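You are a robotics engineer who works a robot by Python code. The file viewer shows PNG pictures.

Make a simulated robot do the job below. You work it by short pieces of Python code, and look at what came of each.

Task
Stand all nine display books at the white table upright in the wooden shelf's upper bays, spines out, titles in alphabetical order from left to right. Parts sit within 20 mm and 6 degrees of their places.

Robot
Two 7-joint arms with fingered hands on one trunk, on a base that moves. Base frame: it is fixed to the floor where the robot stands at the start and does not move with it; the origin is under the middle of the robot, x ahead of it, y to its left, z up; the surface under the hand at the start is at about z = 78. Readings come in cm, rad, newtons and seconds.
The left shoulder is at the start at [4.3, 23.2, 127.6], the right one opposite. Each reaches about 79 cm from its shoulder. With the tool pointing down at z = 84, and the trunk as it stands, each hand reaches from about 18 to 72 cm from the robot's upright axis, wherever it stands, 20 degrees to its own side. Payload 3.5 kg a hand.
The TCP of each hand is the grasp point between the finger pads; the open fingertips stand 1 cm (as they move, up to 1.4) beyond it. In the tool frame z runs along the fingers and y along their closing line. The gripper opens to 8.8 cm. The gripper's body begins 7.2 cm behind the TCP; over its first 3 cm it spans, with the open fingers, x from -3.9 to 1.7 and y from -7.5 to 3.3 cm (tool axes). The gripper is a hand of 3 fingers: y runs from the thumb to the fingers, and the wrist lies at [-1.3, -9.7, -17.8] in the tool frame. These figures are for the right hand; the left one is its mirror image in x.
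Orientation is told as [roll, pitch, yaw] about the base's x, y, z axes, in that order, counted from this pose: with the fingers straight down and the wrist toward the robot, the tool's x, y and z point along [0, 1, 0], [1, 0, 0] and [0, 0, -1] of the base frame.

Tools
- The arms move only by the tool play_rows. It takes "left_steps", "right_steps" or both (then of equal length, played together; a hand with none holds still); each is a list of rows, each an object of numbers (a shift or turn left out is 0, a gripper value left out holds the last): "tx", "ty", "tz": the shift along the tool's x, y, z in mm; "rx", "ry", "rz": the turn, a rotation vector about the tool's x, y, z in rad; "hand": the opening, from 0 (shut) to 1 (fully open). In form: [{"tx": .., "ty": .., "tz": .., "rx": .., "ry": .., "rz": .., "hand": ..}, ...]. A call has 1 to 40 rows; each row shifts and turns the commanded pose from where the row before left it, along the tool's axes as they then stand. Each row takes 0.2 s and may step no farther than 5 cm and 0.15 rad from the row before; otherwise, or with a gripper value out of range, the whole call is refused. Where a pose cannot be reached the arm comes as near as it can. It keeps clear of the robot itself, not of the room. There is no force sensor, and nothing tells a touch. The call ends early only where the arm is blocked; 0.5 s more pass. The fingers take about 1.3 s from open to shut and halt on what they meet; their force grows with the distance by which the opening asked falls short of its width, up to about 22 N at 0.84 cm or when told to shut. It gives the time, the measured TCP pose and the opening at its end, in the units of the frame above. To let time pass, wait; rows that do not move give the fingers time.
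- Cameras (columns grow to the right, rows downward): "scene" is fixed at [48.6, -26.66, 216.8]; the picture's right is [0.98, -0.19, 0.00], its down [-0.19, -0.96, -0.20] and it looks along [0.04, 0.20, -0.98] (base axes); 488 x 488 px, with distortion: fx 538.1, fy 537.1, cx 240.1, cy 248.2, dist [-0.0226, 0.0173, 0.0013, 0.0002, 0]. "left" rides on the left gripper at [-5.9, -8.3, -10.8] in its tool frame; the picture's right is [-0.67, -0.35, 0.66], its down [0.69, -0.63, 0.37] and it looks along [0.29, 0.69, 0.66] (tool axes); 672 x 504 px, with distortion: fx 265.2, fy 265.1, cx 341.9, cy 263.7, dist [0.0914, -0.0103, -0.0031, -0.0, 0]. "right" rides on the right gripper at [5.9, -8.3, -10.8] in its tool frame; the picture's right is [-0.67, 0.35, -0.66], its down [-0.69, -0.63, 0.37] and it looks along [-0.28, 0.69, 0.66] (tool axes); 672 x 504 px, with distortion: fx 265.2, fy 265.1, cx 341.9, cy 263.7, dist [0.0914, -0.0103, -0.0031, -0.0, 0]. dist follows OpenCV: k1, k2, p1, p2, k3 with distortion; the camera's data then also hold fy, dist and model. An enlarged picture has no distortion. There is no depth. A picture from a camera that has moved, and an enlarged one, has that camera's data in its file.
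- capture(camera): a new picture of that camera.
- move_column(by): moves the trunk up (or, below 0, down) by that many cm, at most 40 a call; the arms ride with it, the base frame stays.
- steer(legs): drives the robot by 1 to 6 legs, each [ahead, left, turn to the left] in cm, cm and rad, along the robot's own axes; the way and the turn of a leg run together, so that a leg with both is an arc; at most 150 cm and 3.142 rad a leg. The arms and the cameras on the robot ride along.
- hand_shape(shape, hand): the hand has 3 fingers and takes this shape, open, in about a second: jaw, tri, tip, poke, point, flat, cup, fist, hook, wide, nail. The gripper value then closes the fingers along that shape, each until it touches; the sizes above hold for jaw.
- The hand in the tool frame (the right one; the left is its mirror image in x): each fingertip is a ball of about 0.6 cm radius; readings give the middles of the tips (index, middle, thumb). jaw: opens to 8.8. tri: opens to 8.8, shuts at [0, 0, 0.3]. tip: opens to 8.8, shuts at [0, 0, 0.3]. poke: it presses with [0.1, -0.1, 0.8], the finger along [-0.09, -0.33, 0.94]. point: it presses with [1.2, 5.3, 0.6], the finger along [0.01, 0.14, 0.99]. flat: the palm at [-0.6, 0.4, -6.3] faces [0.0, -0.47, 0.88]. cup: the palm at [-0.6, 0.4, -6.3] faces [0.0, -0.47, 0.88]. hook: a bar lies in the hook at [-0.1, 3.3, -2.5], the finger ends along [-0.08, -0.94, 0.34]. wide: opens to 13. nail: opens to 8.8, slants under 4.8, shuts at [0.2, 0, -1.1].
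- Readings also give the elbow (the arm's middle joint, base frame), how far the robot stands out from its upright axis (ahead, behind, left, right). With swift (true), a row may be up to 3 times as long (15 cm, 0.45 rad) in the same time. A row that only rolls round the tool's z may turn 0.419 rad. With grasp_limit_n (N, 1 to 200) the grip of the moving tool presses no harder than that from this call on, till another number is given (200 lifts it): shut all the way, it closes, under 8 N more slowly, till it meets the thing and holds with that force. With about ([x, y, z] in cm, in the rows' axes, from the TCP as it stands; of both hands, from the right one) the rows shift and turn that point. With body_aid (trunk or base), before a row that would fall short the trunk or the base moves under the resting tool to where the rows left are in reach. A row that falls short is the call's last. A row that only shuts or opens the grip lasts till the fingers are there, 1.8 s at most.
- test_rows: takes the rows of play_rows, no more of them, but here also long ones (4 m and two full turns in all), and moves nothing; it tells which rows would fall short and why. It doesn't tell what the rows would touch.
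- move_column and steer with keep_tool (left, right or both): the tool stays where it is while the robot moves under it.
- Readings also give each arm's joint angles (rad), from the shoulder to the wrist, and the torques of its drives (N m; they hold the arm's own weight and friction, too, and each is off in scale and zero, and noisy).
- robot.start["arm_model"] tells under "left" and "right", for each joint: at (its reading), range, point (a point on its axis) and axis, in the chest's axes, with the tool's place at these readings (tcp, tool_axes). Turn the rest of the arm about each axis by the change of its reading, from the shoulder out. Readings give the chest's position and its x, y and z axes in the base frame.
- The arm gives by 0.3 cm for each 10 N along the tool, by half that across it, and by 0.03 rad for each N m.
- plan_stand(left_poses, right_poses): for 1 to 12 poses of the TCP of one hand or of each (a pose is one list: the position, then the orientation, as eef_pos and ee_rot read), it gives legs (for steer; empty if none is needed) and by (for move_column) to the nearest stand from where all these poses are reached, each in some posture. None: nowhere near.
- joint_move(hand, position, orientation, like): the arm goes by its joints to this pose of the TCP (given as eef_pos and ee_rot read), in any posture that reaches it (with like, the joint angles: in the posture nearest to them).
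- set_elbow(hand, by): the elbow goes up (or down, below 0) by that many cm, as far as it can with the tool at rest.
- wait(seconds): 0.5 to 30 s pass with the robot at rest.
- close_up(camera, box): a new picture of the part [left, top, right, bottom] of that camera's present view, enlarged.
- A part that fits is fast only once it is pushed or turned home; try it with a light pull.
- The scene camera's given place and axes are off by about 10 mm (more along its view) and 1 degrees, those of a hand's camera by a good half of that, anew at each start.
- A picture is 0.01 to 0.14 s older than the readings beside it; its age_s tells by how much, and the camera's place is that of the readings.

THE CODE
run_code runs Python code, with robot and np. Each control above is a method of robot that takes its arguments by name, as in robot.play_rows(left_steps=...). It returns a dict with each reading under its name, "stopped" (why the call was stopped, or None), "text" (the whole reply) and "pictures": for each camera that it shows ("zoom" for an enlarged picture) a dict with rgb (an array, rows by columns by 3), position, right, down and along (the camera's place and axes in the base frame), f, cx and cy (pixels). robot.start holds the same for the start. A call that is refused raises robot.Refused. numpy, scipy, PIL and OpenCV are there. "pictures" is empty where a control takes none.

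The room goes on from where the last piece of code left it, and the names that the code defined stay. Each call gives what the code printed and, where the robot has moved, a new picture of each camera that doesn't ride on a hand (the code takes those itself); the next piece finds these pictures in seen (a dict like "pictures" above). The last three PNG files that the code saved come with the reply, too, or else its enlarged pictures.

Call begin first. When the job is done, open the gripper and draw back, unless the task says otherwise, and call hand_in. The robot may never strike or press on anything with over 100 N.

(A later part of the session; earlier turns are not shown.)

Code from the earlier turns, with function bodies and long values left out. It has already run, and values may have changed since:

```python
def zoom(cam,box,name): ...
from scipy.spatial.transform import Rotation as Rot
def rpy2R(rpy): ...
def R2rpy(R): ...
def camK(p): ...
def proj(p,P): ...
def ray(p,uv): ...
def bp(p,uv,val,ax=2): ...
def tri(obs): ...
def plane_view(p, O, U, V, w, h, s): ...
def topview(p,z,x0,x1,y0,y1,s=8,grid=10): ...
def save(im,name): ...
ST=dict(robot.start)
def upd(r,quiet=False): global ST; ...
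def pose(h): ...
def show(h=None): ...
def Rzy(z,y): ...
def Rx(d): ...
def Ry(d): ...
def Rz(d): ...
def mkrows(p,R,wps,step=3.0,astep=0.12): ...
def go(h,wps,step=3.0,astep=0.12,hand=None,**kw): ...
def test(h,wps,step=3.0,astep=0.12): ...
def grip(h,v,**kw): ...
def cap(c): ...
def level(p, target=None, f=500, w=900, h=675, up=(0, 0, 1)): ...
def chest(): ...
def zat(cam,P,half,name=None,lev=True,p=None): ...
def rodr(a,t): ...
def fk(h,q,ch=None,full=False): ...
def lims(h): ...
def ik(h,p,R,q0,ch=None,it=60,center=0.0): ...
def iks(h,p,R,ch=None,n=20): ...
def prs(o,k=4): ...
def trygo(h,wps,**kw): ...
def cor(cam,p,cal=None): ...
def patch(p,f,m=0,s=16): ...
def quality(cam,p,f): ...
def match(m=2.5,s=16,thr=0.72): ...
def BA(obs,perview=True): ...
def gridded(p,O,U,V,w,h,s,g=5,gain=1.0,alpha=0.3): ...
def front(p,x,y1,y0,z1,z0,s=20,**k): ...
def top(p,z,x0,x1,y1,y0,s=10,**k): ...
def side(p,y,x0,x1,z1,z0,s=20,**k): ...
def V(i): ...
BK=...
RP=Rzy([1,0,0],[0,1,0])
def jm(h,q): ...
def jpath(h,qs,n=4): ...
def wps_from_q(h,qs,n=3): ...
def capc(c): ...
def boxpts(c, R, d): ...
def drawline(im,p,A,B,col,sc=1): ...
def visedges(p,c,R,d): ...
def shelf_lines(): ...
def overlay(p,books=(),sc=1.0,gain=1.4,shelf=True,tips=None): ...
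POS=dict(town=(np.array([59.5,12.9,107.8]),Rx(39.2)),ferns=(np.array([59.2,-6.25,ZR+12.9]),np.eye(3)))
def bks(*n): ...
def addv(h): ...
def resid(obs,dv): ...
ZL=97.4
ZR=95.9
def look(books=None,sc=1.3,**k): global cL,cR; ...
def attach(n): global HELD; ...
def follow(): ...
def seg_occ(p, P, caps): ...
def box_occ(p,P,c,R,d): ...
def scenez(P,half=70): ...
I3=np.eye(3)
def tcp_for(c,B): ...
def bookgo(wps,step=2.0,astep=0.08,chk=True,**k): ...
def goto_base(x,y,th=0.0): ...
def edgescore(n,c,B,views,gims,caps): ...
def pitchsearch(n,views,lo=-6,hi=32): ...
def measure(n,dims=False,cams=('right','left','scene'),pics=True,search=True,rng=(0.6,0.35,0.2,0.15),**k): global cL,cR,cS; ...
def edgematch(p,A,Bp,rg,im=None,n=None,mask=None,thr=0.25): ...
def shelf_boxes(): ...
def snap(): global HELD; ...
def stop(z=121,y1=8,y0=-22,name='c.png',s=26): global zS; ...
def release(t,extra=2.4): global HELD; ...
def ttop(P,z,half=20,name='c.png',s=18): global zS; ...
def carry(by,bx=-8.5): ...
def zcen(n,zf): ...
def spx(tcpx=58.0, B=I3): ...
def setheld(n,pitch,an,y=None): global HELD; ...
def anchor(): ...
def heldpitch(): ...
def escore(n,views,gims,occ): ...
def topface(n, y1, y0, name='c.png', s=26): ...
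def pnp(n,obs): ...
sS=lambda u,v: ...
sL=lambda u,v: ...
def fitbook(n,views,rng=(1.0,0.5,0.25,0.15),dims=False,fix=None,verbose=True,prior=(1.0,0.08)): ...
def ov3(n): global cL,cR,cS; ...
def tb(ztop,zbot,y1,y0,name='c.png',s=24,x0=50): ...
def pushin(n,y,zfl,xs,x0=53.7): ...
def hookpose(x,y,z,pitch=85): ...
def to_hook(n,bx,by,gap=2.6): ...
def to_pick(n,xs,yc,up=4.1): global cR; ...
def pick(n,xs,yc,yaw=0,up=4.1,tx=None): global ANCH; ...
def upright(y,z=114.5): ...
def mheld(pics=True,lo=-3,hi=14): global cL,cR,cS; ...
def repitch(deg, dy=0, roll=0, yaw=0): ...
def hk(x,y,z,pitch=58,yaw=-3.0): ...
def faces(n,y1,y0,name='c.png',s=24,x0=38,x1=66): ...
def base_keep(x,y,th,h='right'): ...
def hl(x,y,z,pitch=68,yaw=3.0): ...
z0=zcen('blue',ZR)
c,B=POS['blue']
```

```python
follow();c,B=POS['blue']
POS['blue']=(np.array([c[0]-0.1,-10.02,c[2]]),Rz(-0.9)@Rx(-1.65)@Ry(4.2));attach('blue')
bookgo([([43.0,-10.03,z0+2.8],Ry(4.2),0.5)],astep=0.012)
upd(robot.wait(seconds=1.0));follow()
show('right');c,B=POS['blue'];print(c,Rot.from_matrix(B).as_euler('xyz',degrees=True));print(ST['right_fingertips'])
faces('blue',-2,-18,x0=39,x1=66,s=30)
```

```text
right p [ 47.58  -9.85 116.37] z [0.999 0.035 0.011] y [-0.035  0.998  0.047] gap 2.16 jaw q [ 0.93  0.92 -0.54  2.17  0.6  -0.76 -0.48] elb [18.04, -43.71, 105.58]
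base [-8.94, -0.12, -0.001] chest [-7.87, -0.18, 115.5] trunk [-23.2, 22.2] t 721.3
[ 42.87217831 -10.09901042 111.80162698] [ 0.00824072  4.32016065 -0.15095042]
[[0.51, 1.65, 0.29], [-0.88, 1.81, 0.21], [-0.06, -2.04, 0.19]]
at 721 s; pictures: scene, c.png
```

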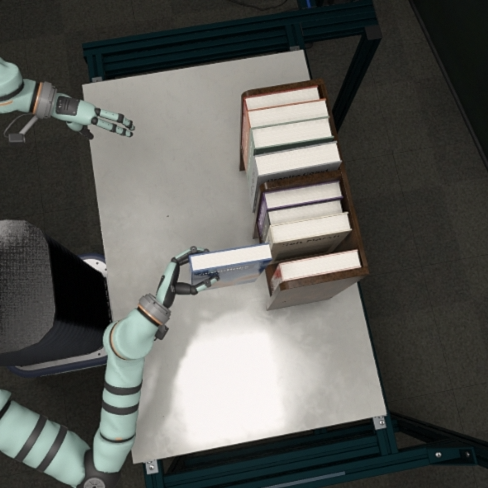

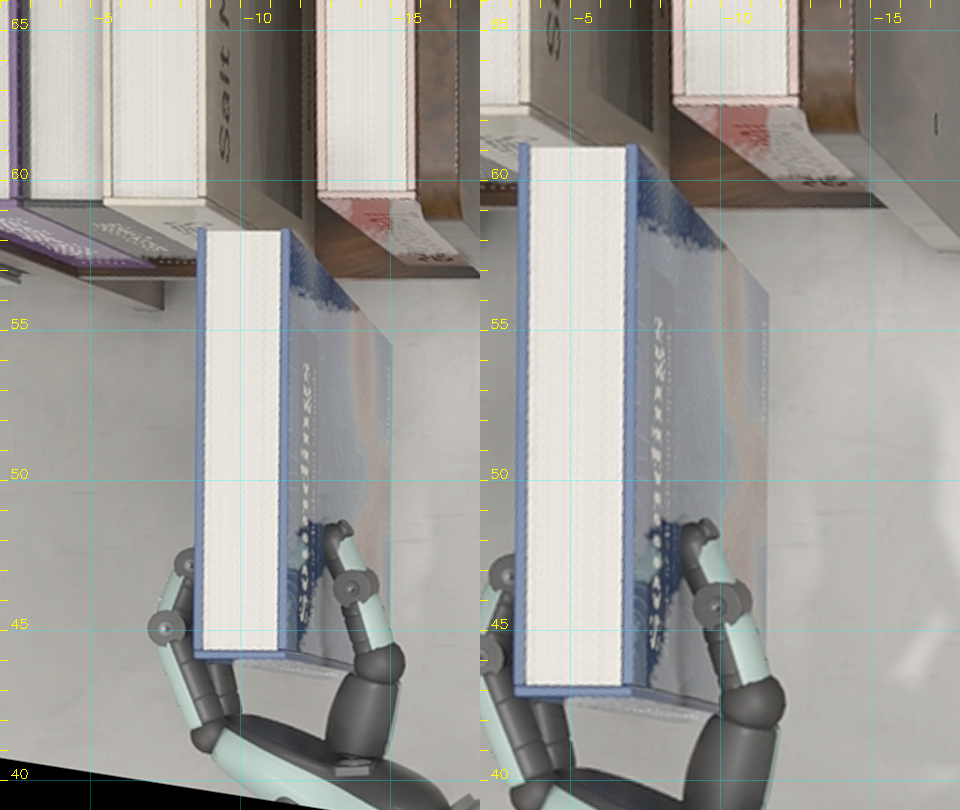

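```python
bookgo([([46,-10.03,z0+2.7],Ry(4.2),0.5),([49,-10.03,z0+2.6],Ry(4.2),0.6)],astep=0.02)
upd(robot.wait(seconds=0.5));follow()
show('right');c,B=POS['blue'];print(c,Rot.from_matrix(B).as_euler('xyz',degrees=True));print(ST['right_fingertips'])
faces('blue',-2,-18,x0=45,x1=76,s=26)
cL=capc('left');save(overlay(cL,bks('blue'),1.3,shelf=False),'b.png')
```

```text
right p [ 53.79  -9.77 116.27] z [0.999 0.035 0.011] y [-0.035  0.998  0.046] gap 2.17 jaw q [ 1.05  0.9  -0.63  1.92  0.62 -0.58 -0.6 ] elb [20.1, -42.46, 107.07]
base [-8.94, -0.12, -0.001] chest [-7.85, -0.18, 115.5] trunk [-23.2, 22.2] t 724.7
[ 49.0823391  -10.02357592 111.70171242] [-0.04917703  4.31799103 -0.15527459]
[[0.52, 1.7, 0.32], [-0.78, 1.78, 0.32], [0.29, -2.01, 0.15]]
at 725 s; pictures: scene, c.png, b.png
```

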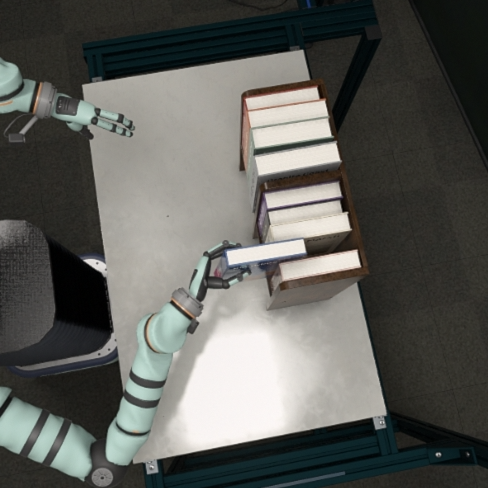

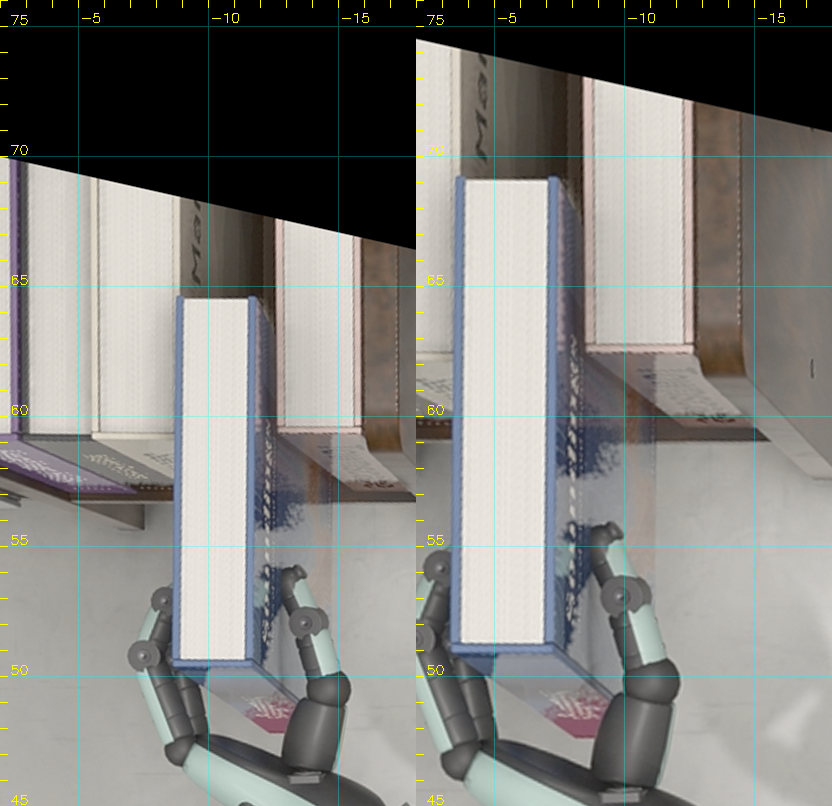

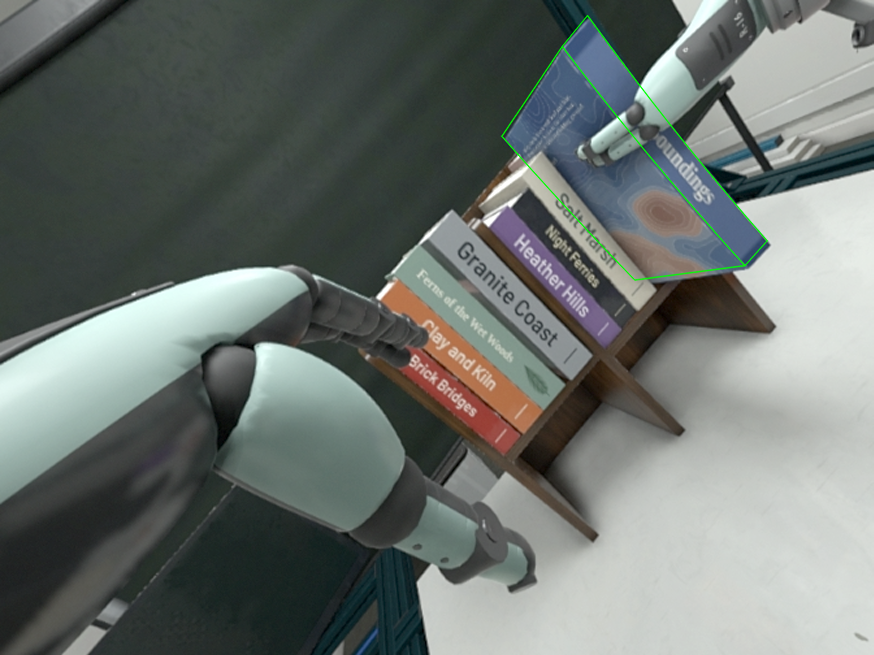

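```python
repitch(1.8,dy=0.0,roll=0.7)
sx=spx(58.0);print(sx)
bookgo([([51.5,-10.05,z0+1.8],Ry(2.5),0.6),([sx,-10.05,z0+0.7],I3,0.6)],astep=0.025)
upd(robot.wait(seconds=0.5));follow()
show('right');c,B=POS['blue'];print(c,Rot.from_matrix(B).as_euler('xyz',degrees=True));print(ST['right_fingertips'])
tb(z0+0.7+13.1,z0+0.7-13.1,-2,-18,s=26,x0=48)
cL=capc('left');save(overlay(cL,bks('blue'),1.3,shelf=False),'b.png')
```

```text
est [ 48.94  -9.97 111.85] [ 0.65  6.12 -0.08]
53.65035887680482
right p [ 58.04  -9.76 114.53] z [0.992 0.043 0.121] y [-0.047  0.998  0.029] gap 2.17 jaw q [ 1.05  0.82 -0.67  1.71  0.47 -0.33 -0.74] elb [21.46, -40.4, 105.77]
base [-8.94, -0.12, -0.001] chest [-7.83, -0.17, 115.5] trunk [-23.2, 22.2] t 727.4
[ 53.71018736 -10.05390429 109.60435628] [-0.07738593 -0.21198532  0.33279677]
[[0.52, 1.7, 0.32], [-0.78, 1.78, 0.32], [0.11, -1.98, 0.24]]
at 727 s; pictures: scene, c.png, b.png
```

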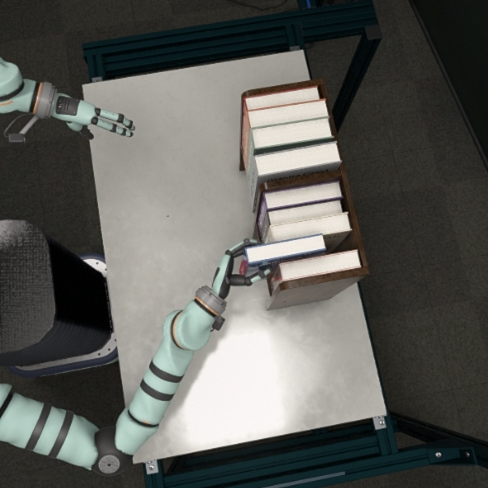

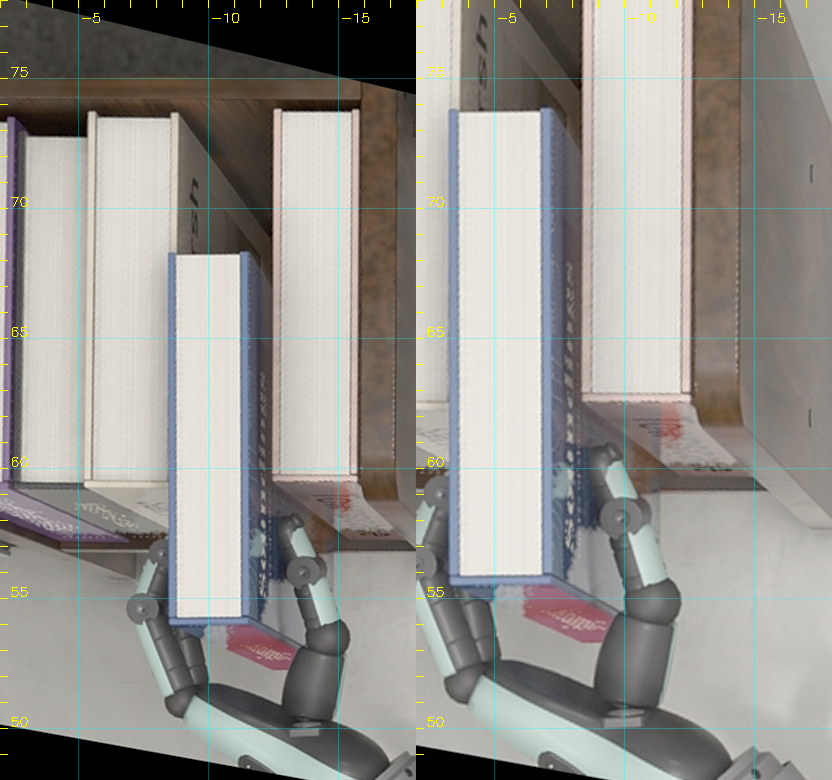

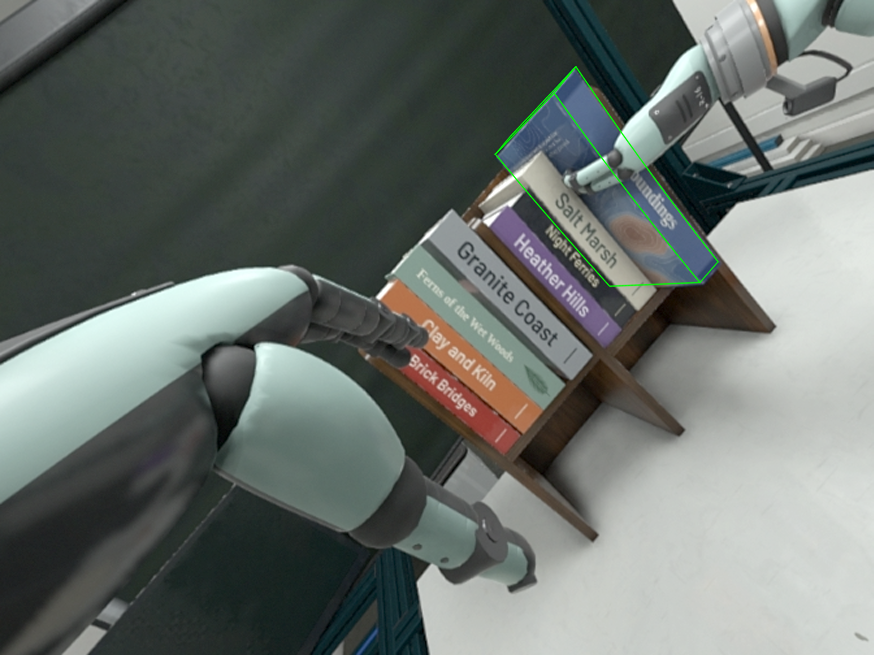

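```python
repitch(1.3)
sx=spx(58.05);print(sx)
bookgo([([sx,-10.08,z0+0.3],I3,0.3),([sx,-10.08,z0-0.1],I3,0.2)],astep=0.015)
show('right')
release(3.05,2.0)
show('right');print(ST['right_fingertips'])
tb(z0+13.1,ZR,-2,-18,s=26,x0=48)
cL=capc('left');save(overlay(cL,bks('blue'),1.3,shelf=False),'b.png')
```

```text
est [ 53.6  -10.05 109.7 ] [-0.07  1.09  0.33]
53.70035887680482
right p [ 57.91  -9.83 113.84] z [0.989 0.035 0.142] y [-0.039  0.999  0.03 ] gap 2.17 jaw q [ 1.02  0.79 -0.65  1.71  0.43 -0.31 -0.76] elb [20.95, -39.86, 104.49]
base [-8.94, -0.12, -0.001] chest [-7.86, -0.15, 115.6] trunk [-23.2, 22.2] t 728.6
right p [ 58.01  -9.77 113.8 ] z [0.989 0.035 0.141] y [-0.039  0.999  0.028] gap 4.93 jaw q [ 1.02  0.79 -0.64  1.71  0.43 -0.31 -0.76] elb [20.94, -39.8, 104.45]
base [-8.94, -0.12, -0.001] chest [-7.85, -0.18, 115.54] trunk [-23.2, 22.2] t 730.9
[[0.51, 3.18, 0.43], [-0.94, 3.06, 0.41], [-0.02, -3.24, 0.36]]
at 731 s; pictures: scene, c.png, b.png
```

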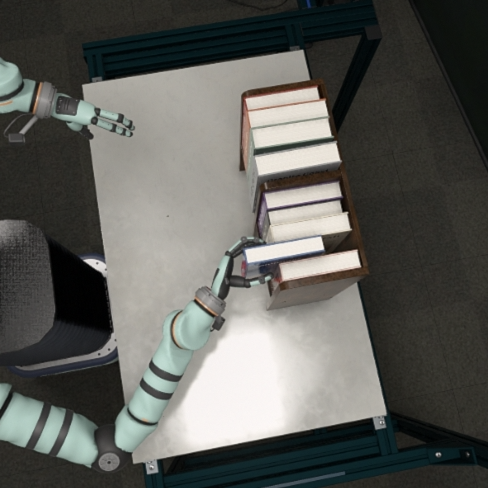

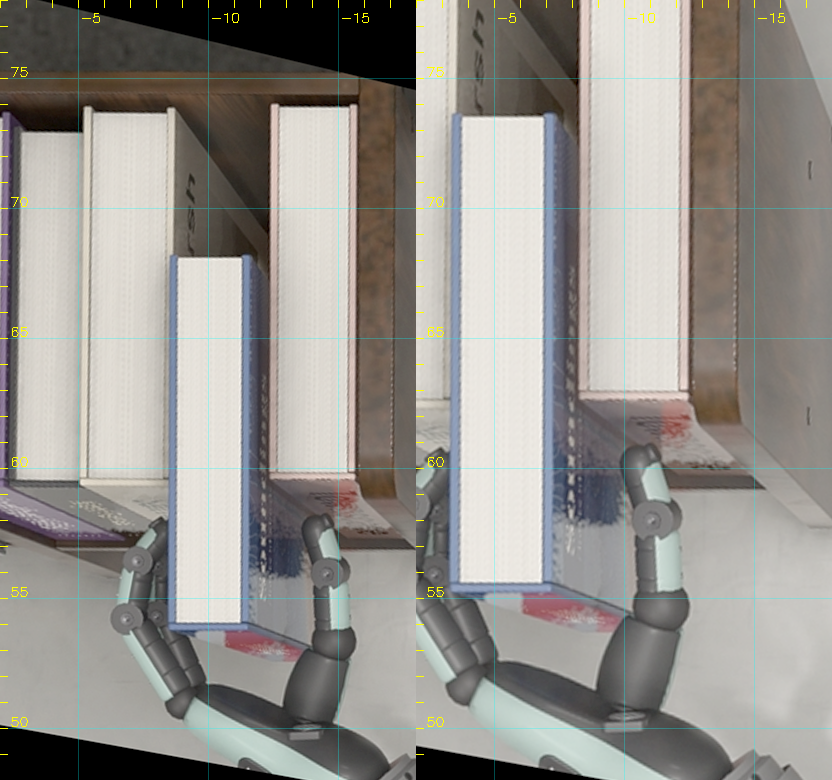

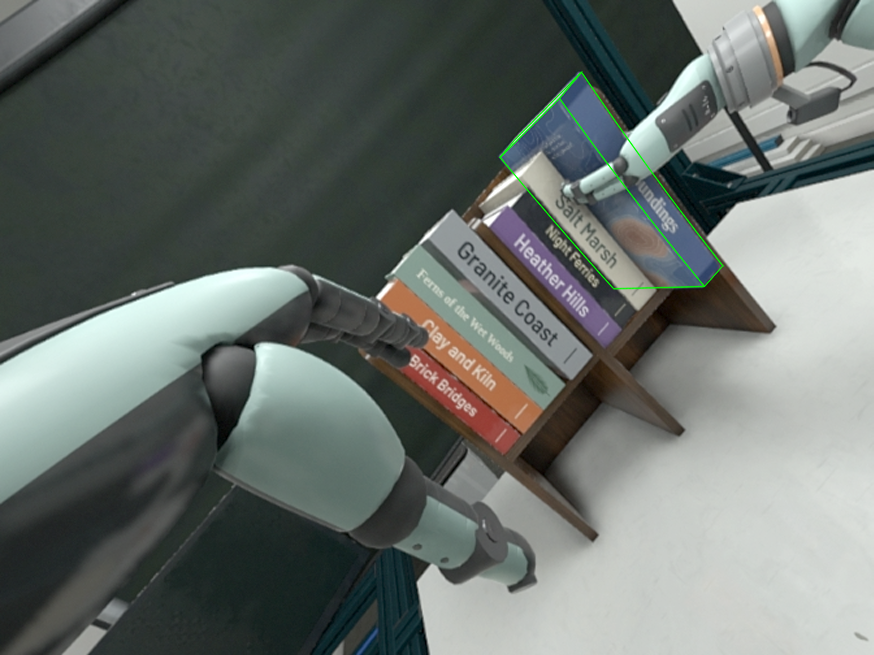

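```python
pushin('blue',-10.05,ZR,59.75,x0=53.7)
show()
tb(z0+13.1,ZR,6,-18,s=22,x0=50)
cL=capc('left');save(cL['rgb'],'b.png')
```

```text
pushed to [59.02, -10.06, 100.76]
left p [ 32.43  19.56 118.83] z [ 0.441 -0.166 -0.882] y [ 0.841 -0.266  0.471] gap 8.25 jaw q [ 0.31  2.13  0.33  2.46 -2.09  0.8  -2.09] elb [-1.24, 48.77, 132.03]
right p [ 51.01 -10.04 101.81] z [ 0.985 -0.002 -0.173] y [ 0.002  1.    -0.001] gap 0.0 jaw q [ 0.78  0.8  -0.64  1.96  0.53 -0.63 -0.62] elb [16.21, -41.95, 99.73]
base [-8.94, -0.12, -0.001] chest [-7.85, -0.14, 115.5] trunk [-23.2, 22.2] t 741.0
at 742 s; pictures: scene, c.png, b.png
```

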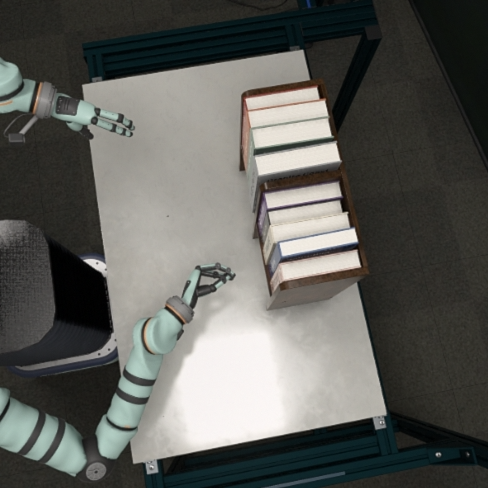

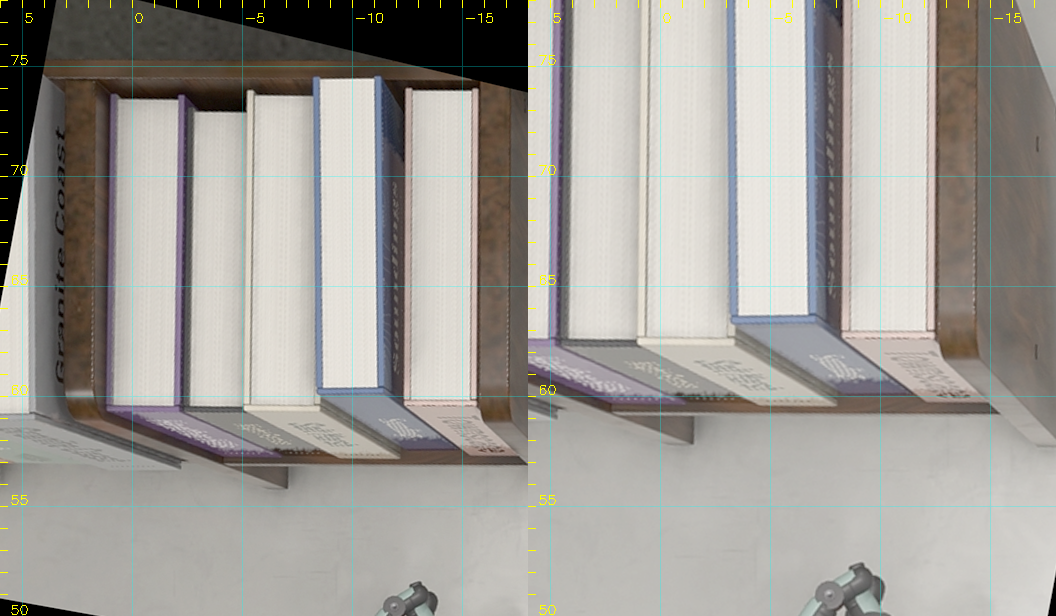

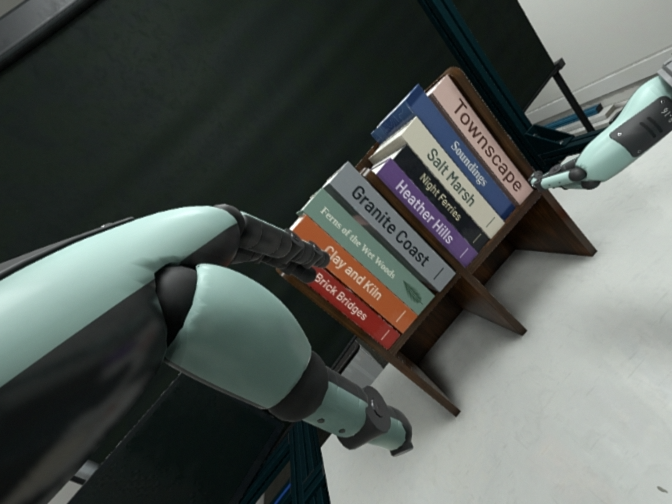

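```python
trygo('right',[([44,-19,105],Ry(20)@RP)],step=2.5)
grip('right',1.0)
goto_base(-10,-5)
show()
cL=capc('left')
z=zat('left',[59.5,3,108],260) if False else None
save(front(cL,59.5,26,-20,127,90,22),'a.png')
save(cL['rgb'],'b.png')
tb(122.3,ZL,26,-2,s=20,x0=52)
```

```text
left p [ 31.39  14.25 119.03] z [ 0.439 -0.163 -0.884] y [ 0.842 -0.269  0.468] gap 8.25 jaw q [ 0.31  2.13  0.33  2.46 -2.09  0.79 -2.09] elb [-2.46, 43.67, 132.19]
right p [ 42.86 -24.23 105.03] z [ 0.939 -0.003 -0.343] y [ 0.003  1.    -0.   ] gap 8.56 jaw q [ 0.69  1.29 -0.53  2.24  0.9  -0.6  -0.51] elb [8.57, -55.78, 109.43]
base [-10.15, -5.14, -0.005] chest [-8.98, -5.41, 115.58] trunk [-23.2, 22.2] t 748.3
at 748 s; pictures: scene, a.png, b.png, c.png
```

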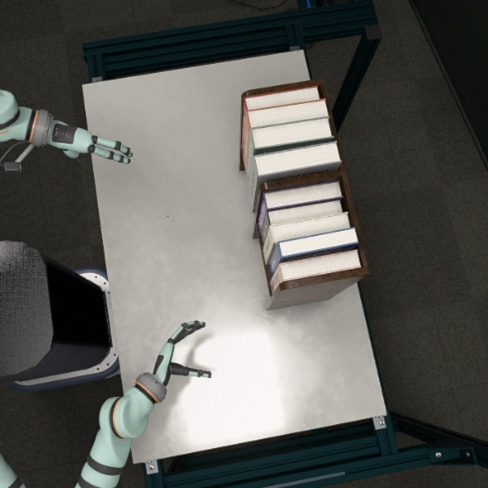

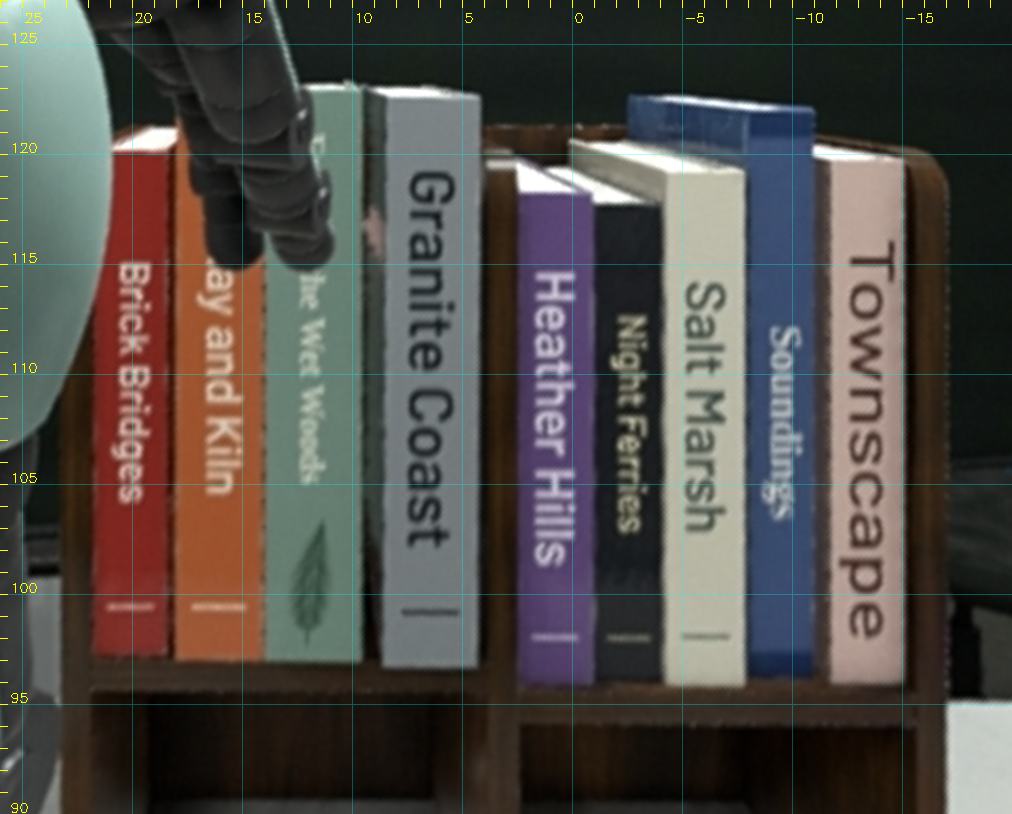

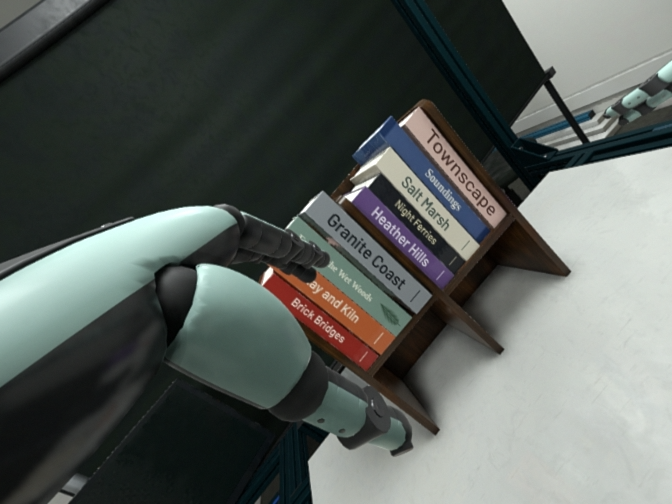

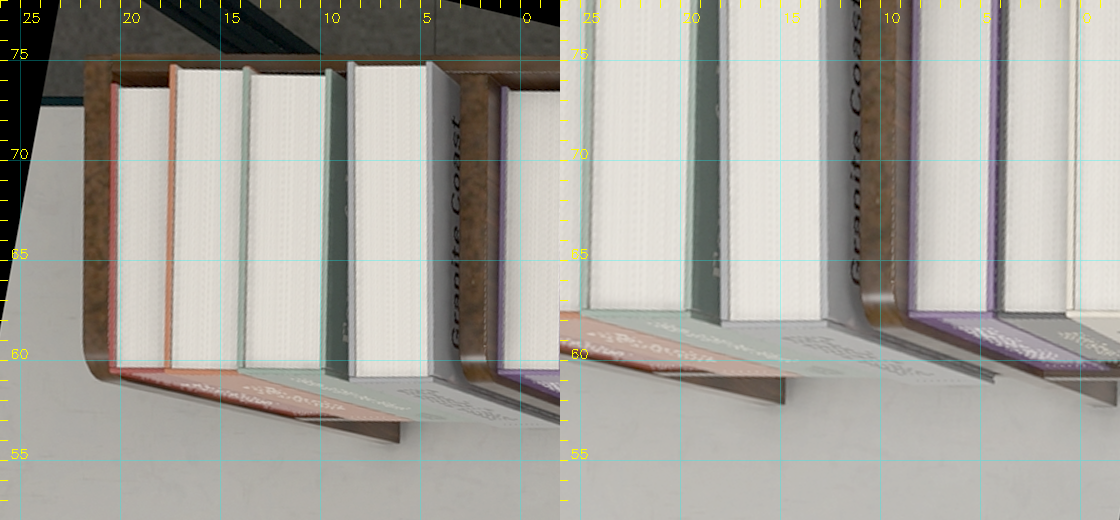

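```python
goto_base(-30,-5)
p,R=pose('left')
trygo('left',[(p+[0,0,2],Rz(10)@Ry(12)@R)],step=2)
upd(robot.wait(seconds=3))
show()
cL=capc('left')
P=np.array([59.5,3,105])
z,l=zat('left',P,130,name='a.png')
zs=scenez([50,0,90],240);save(zs['rgb'],'b.png')
```

```text
left p [ 11.66  14.82 120.87] z [ 0.271 -0.115 -0.956] y [ 0.954 -0.103  0.283] gap 8.25 jaw q [ 0.26  2.35  0.44  2.28 -1.67  0.88 -2.22] elb [-22.94, 39.19, 137.44]
right p [ 23.28 -23.78 105.23] z [ 0.939  0.003 -0.345] y [-0.004  1.    -0.003] gap 8.56 jaw q [ 0.69  1.29 -0.53  2.24  0.9  -0.61 -0.51] elb [-10.96, -55.86, 109.23]
base [-29.81, -4.84, 0.003] chest [-28.63, -5.08, 115.43] trunk [-23.2, 22.2] t 754.7
at 755 s; pictures: scene, a.png, b.png
```

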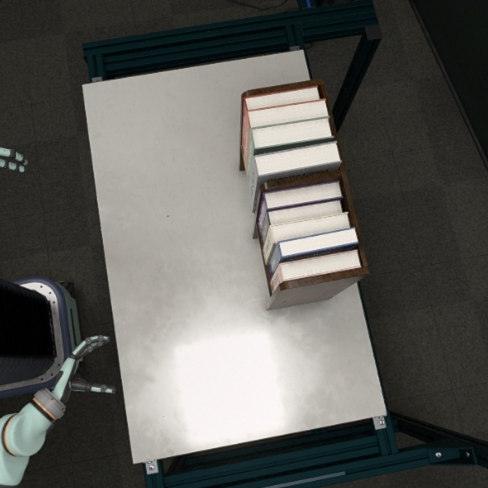

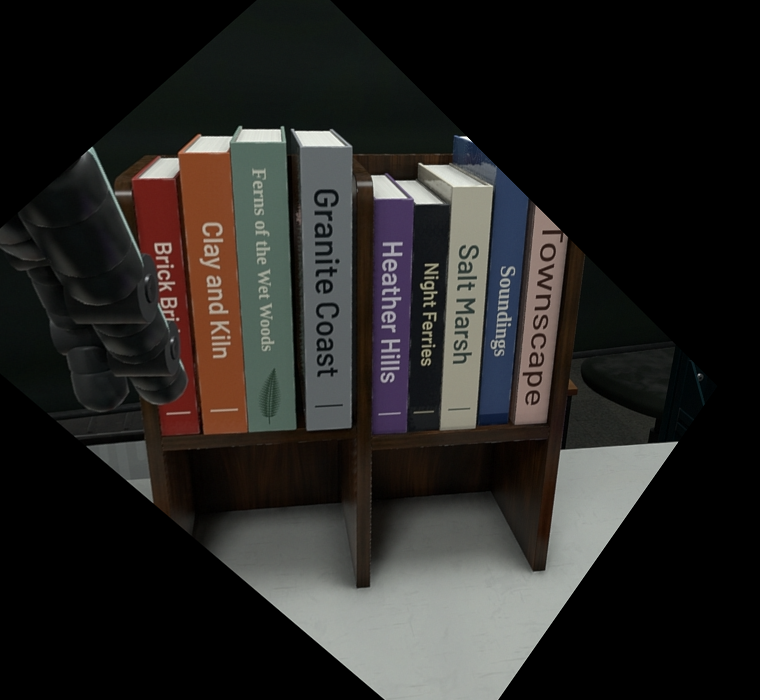

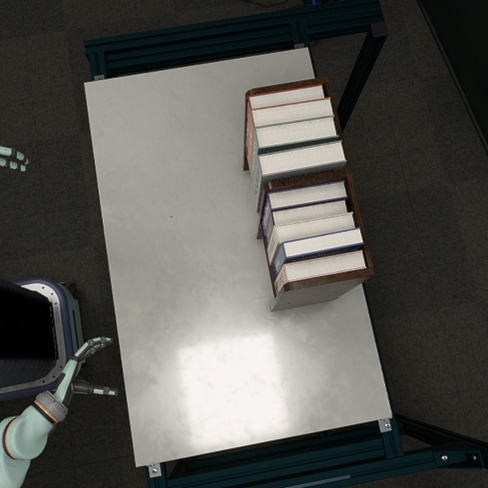

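Request:
hand_in()

```text
Handed in.
```

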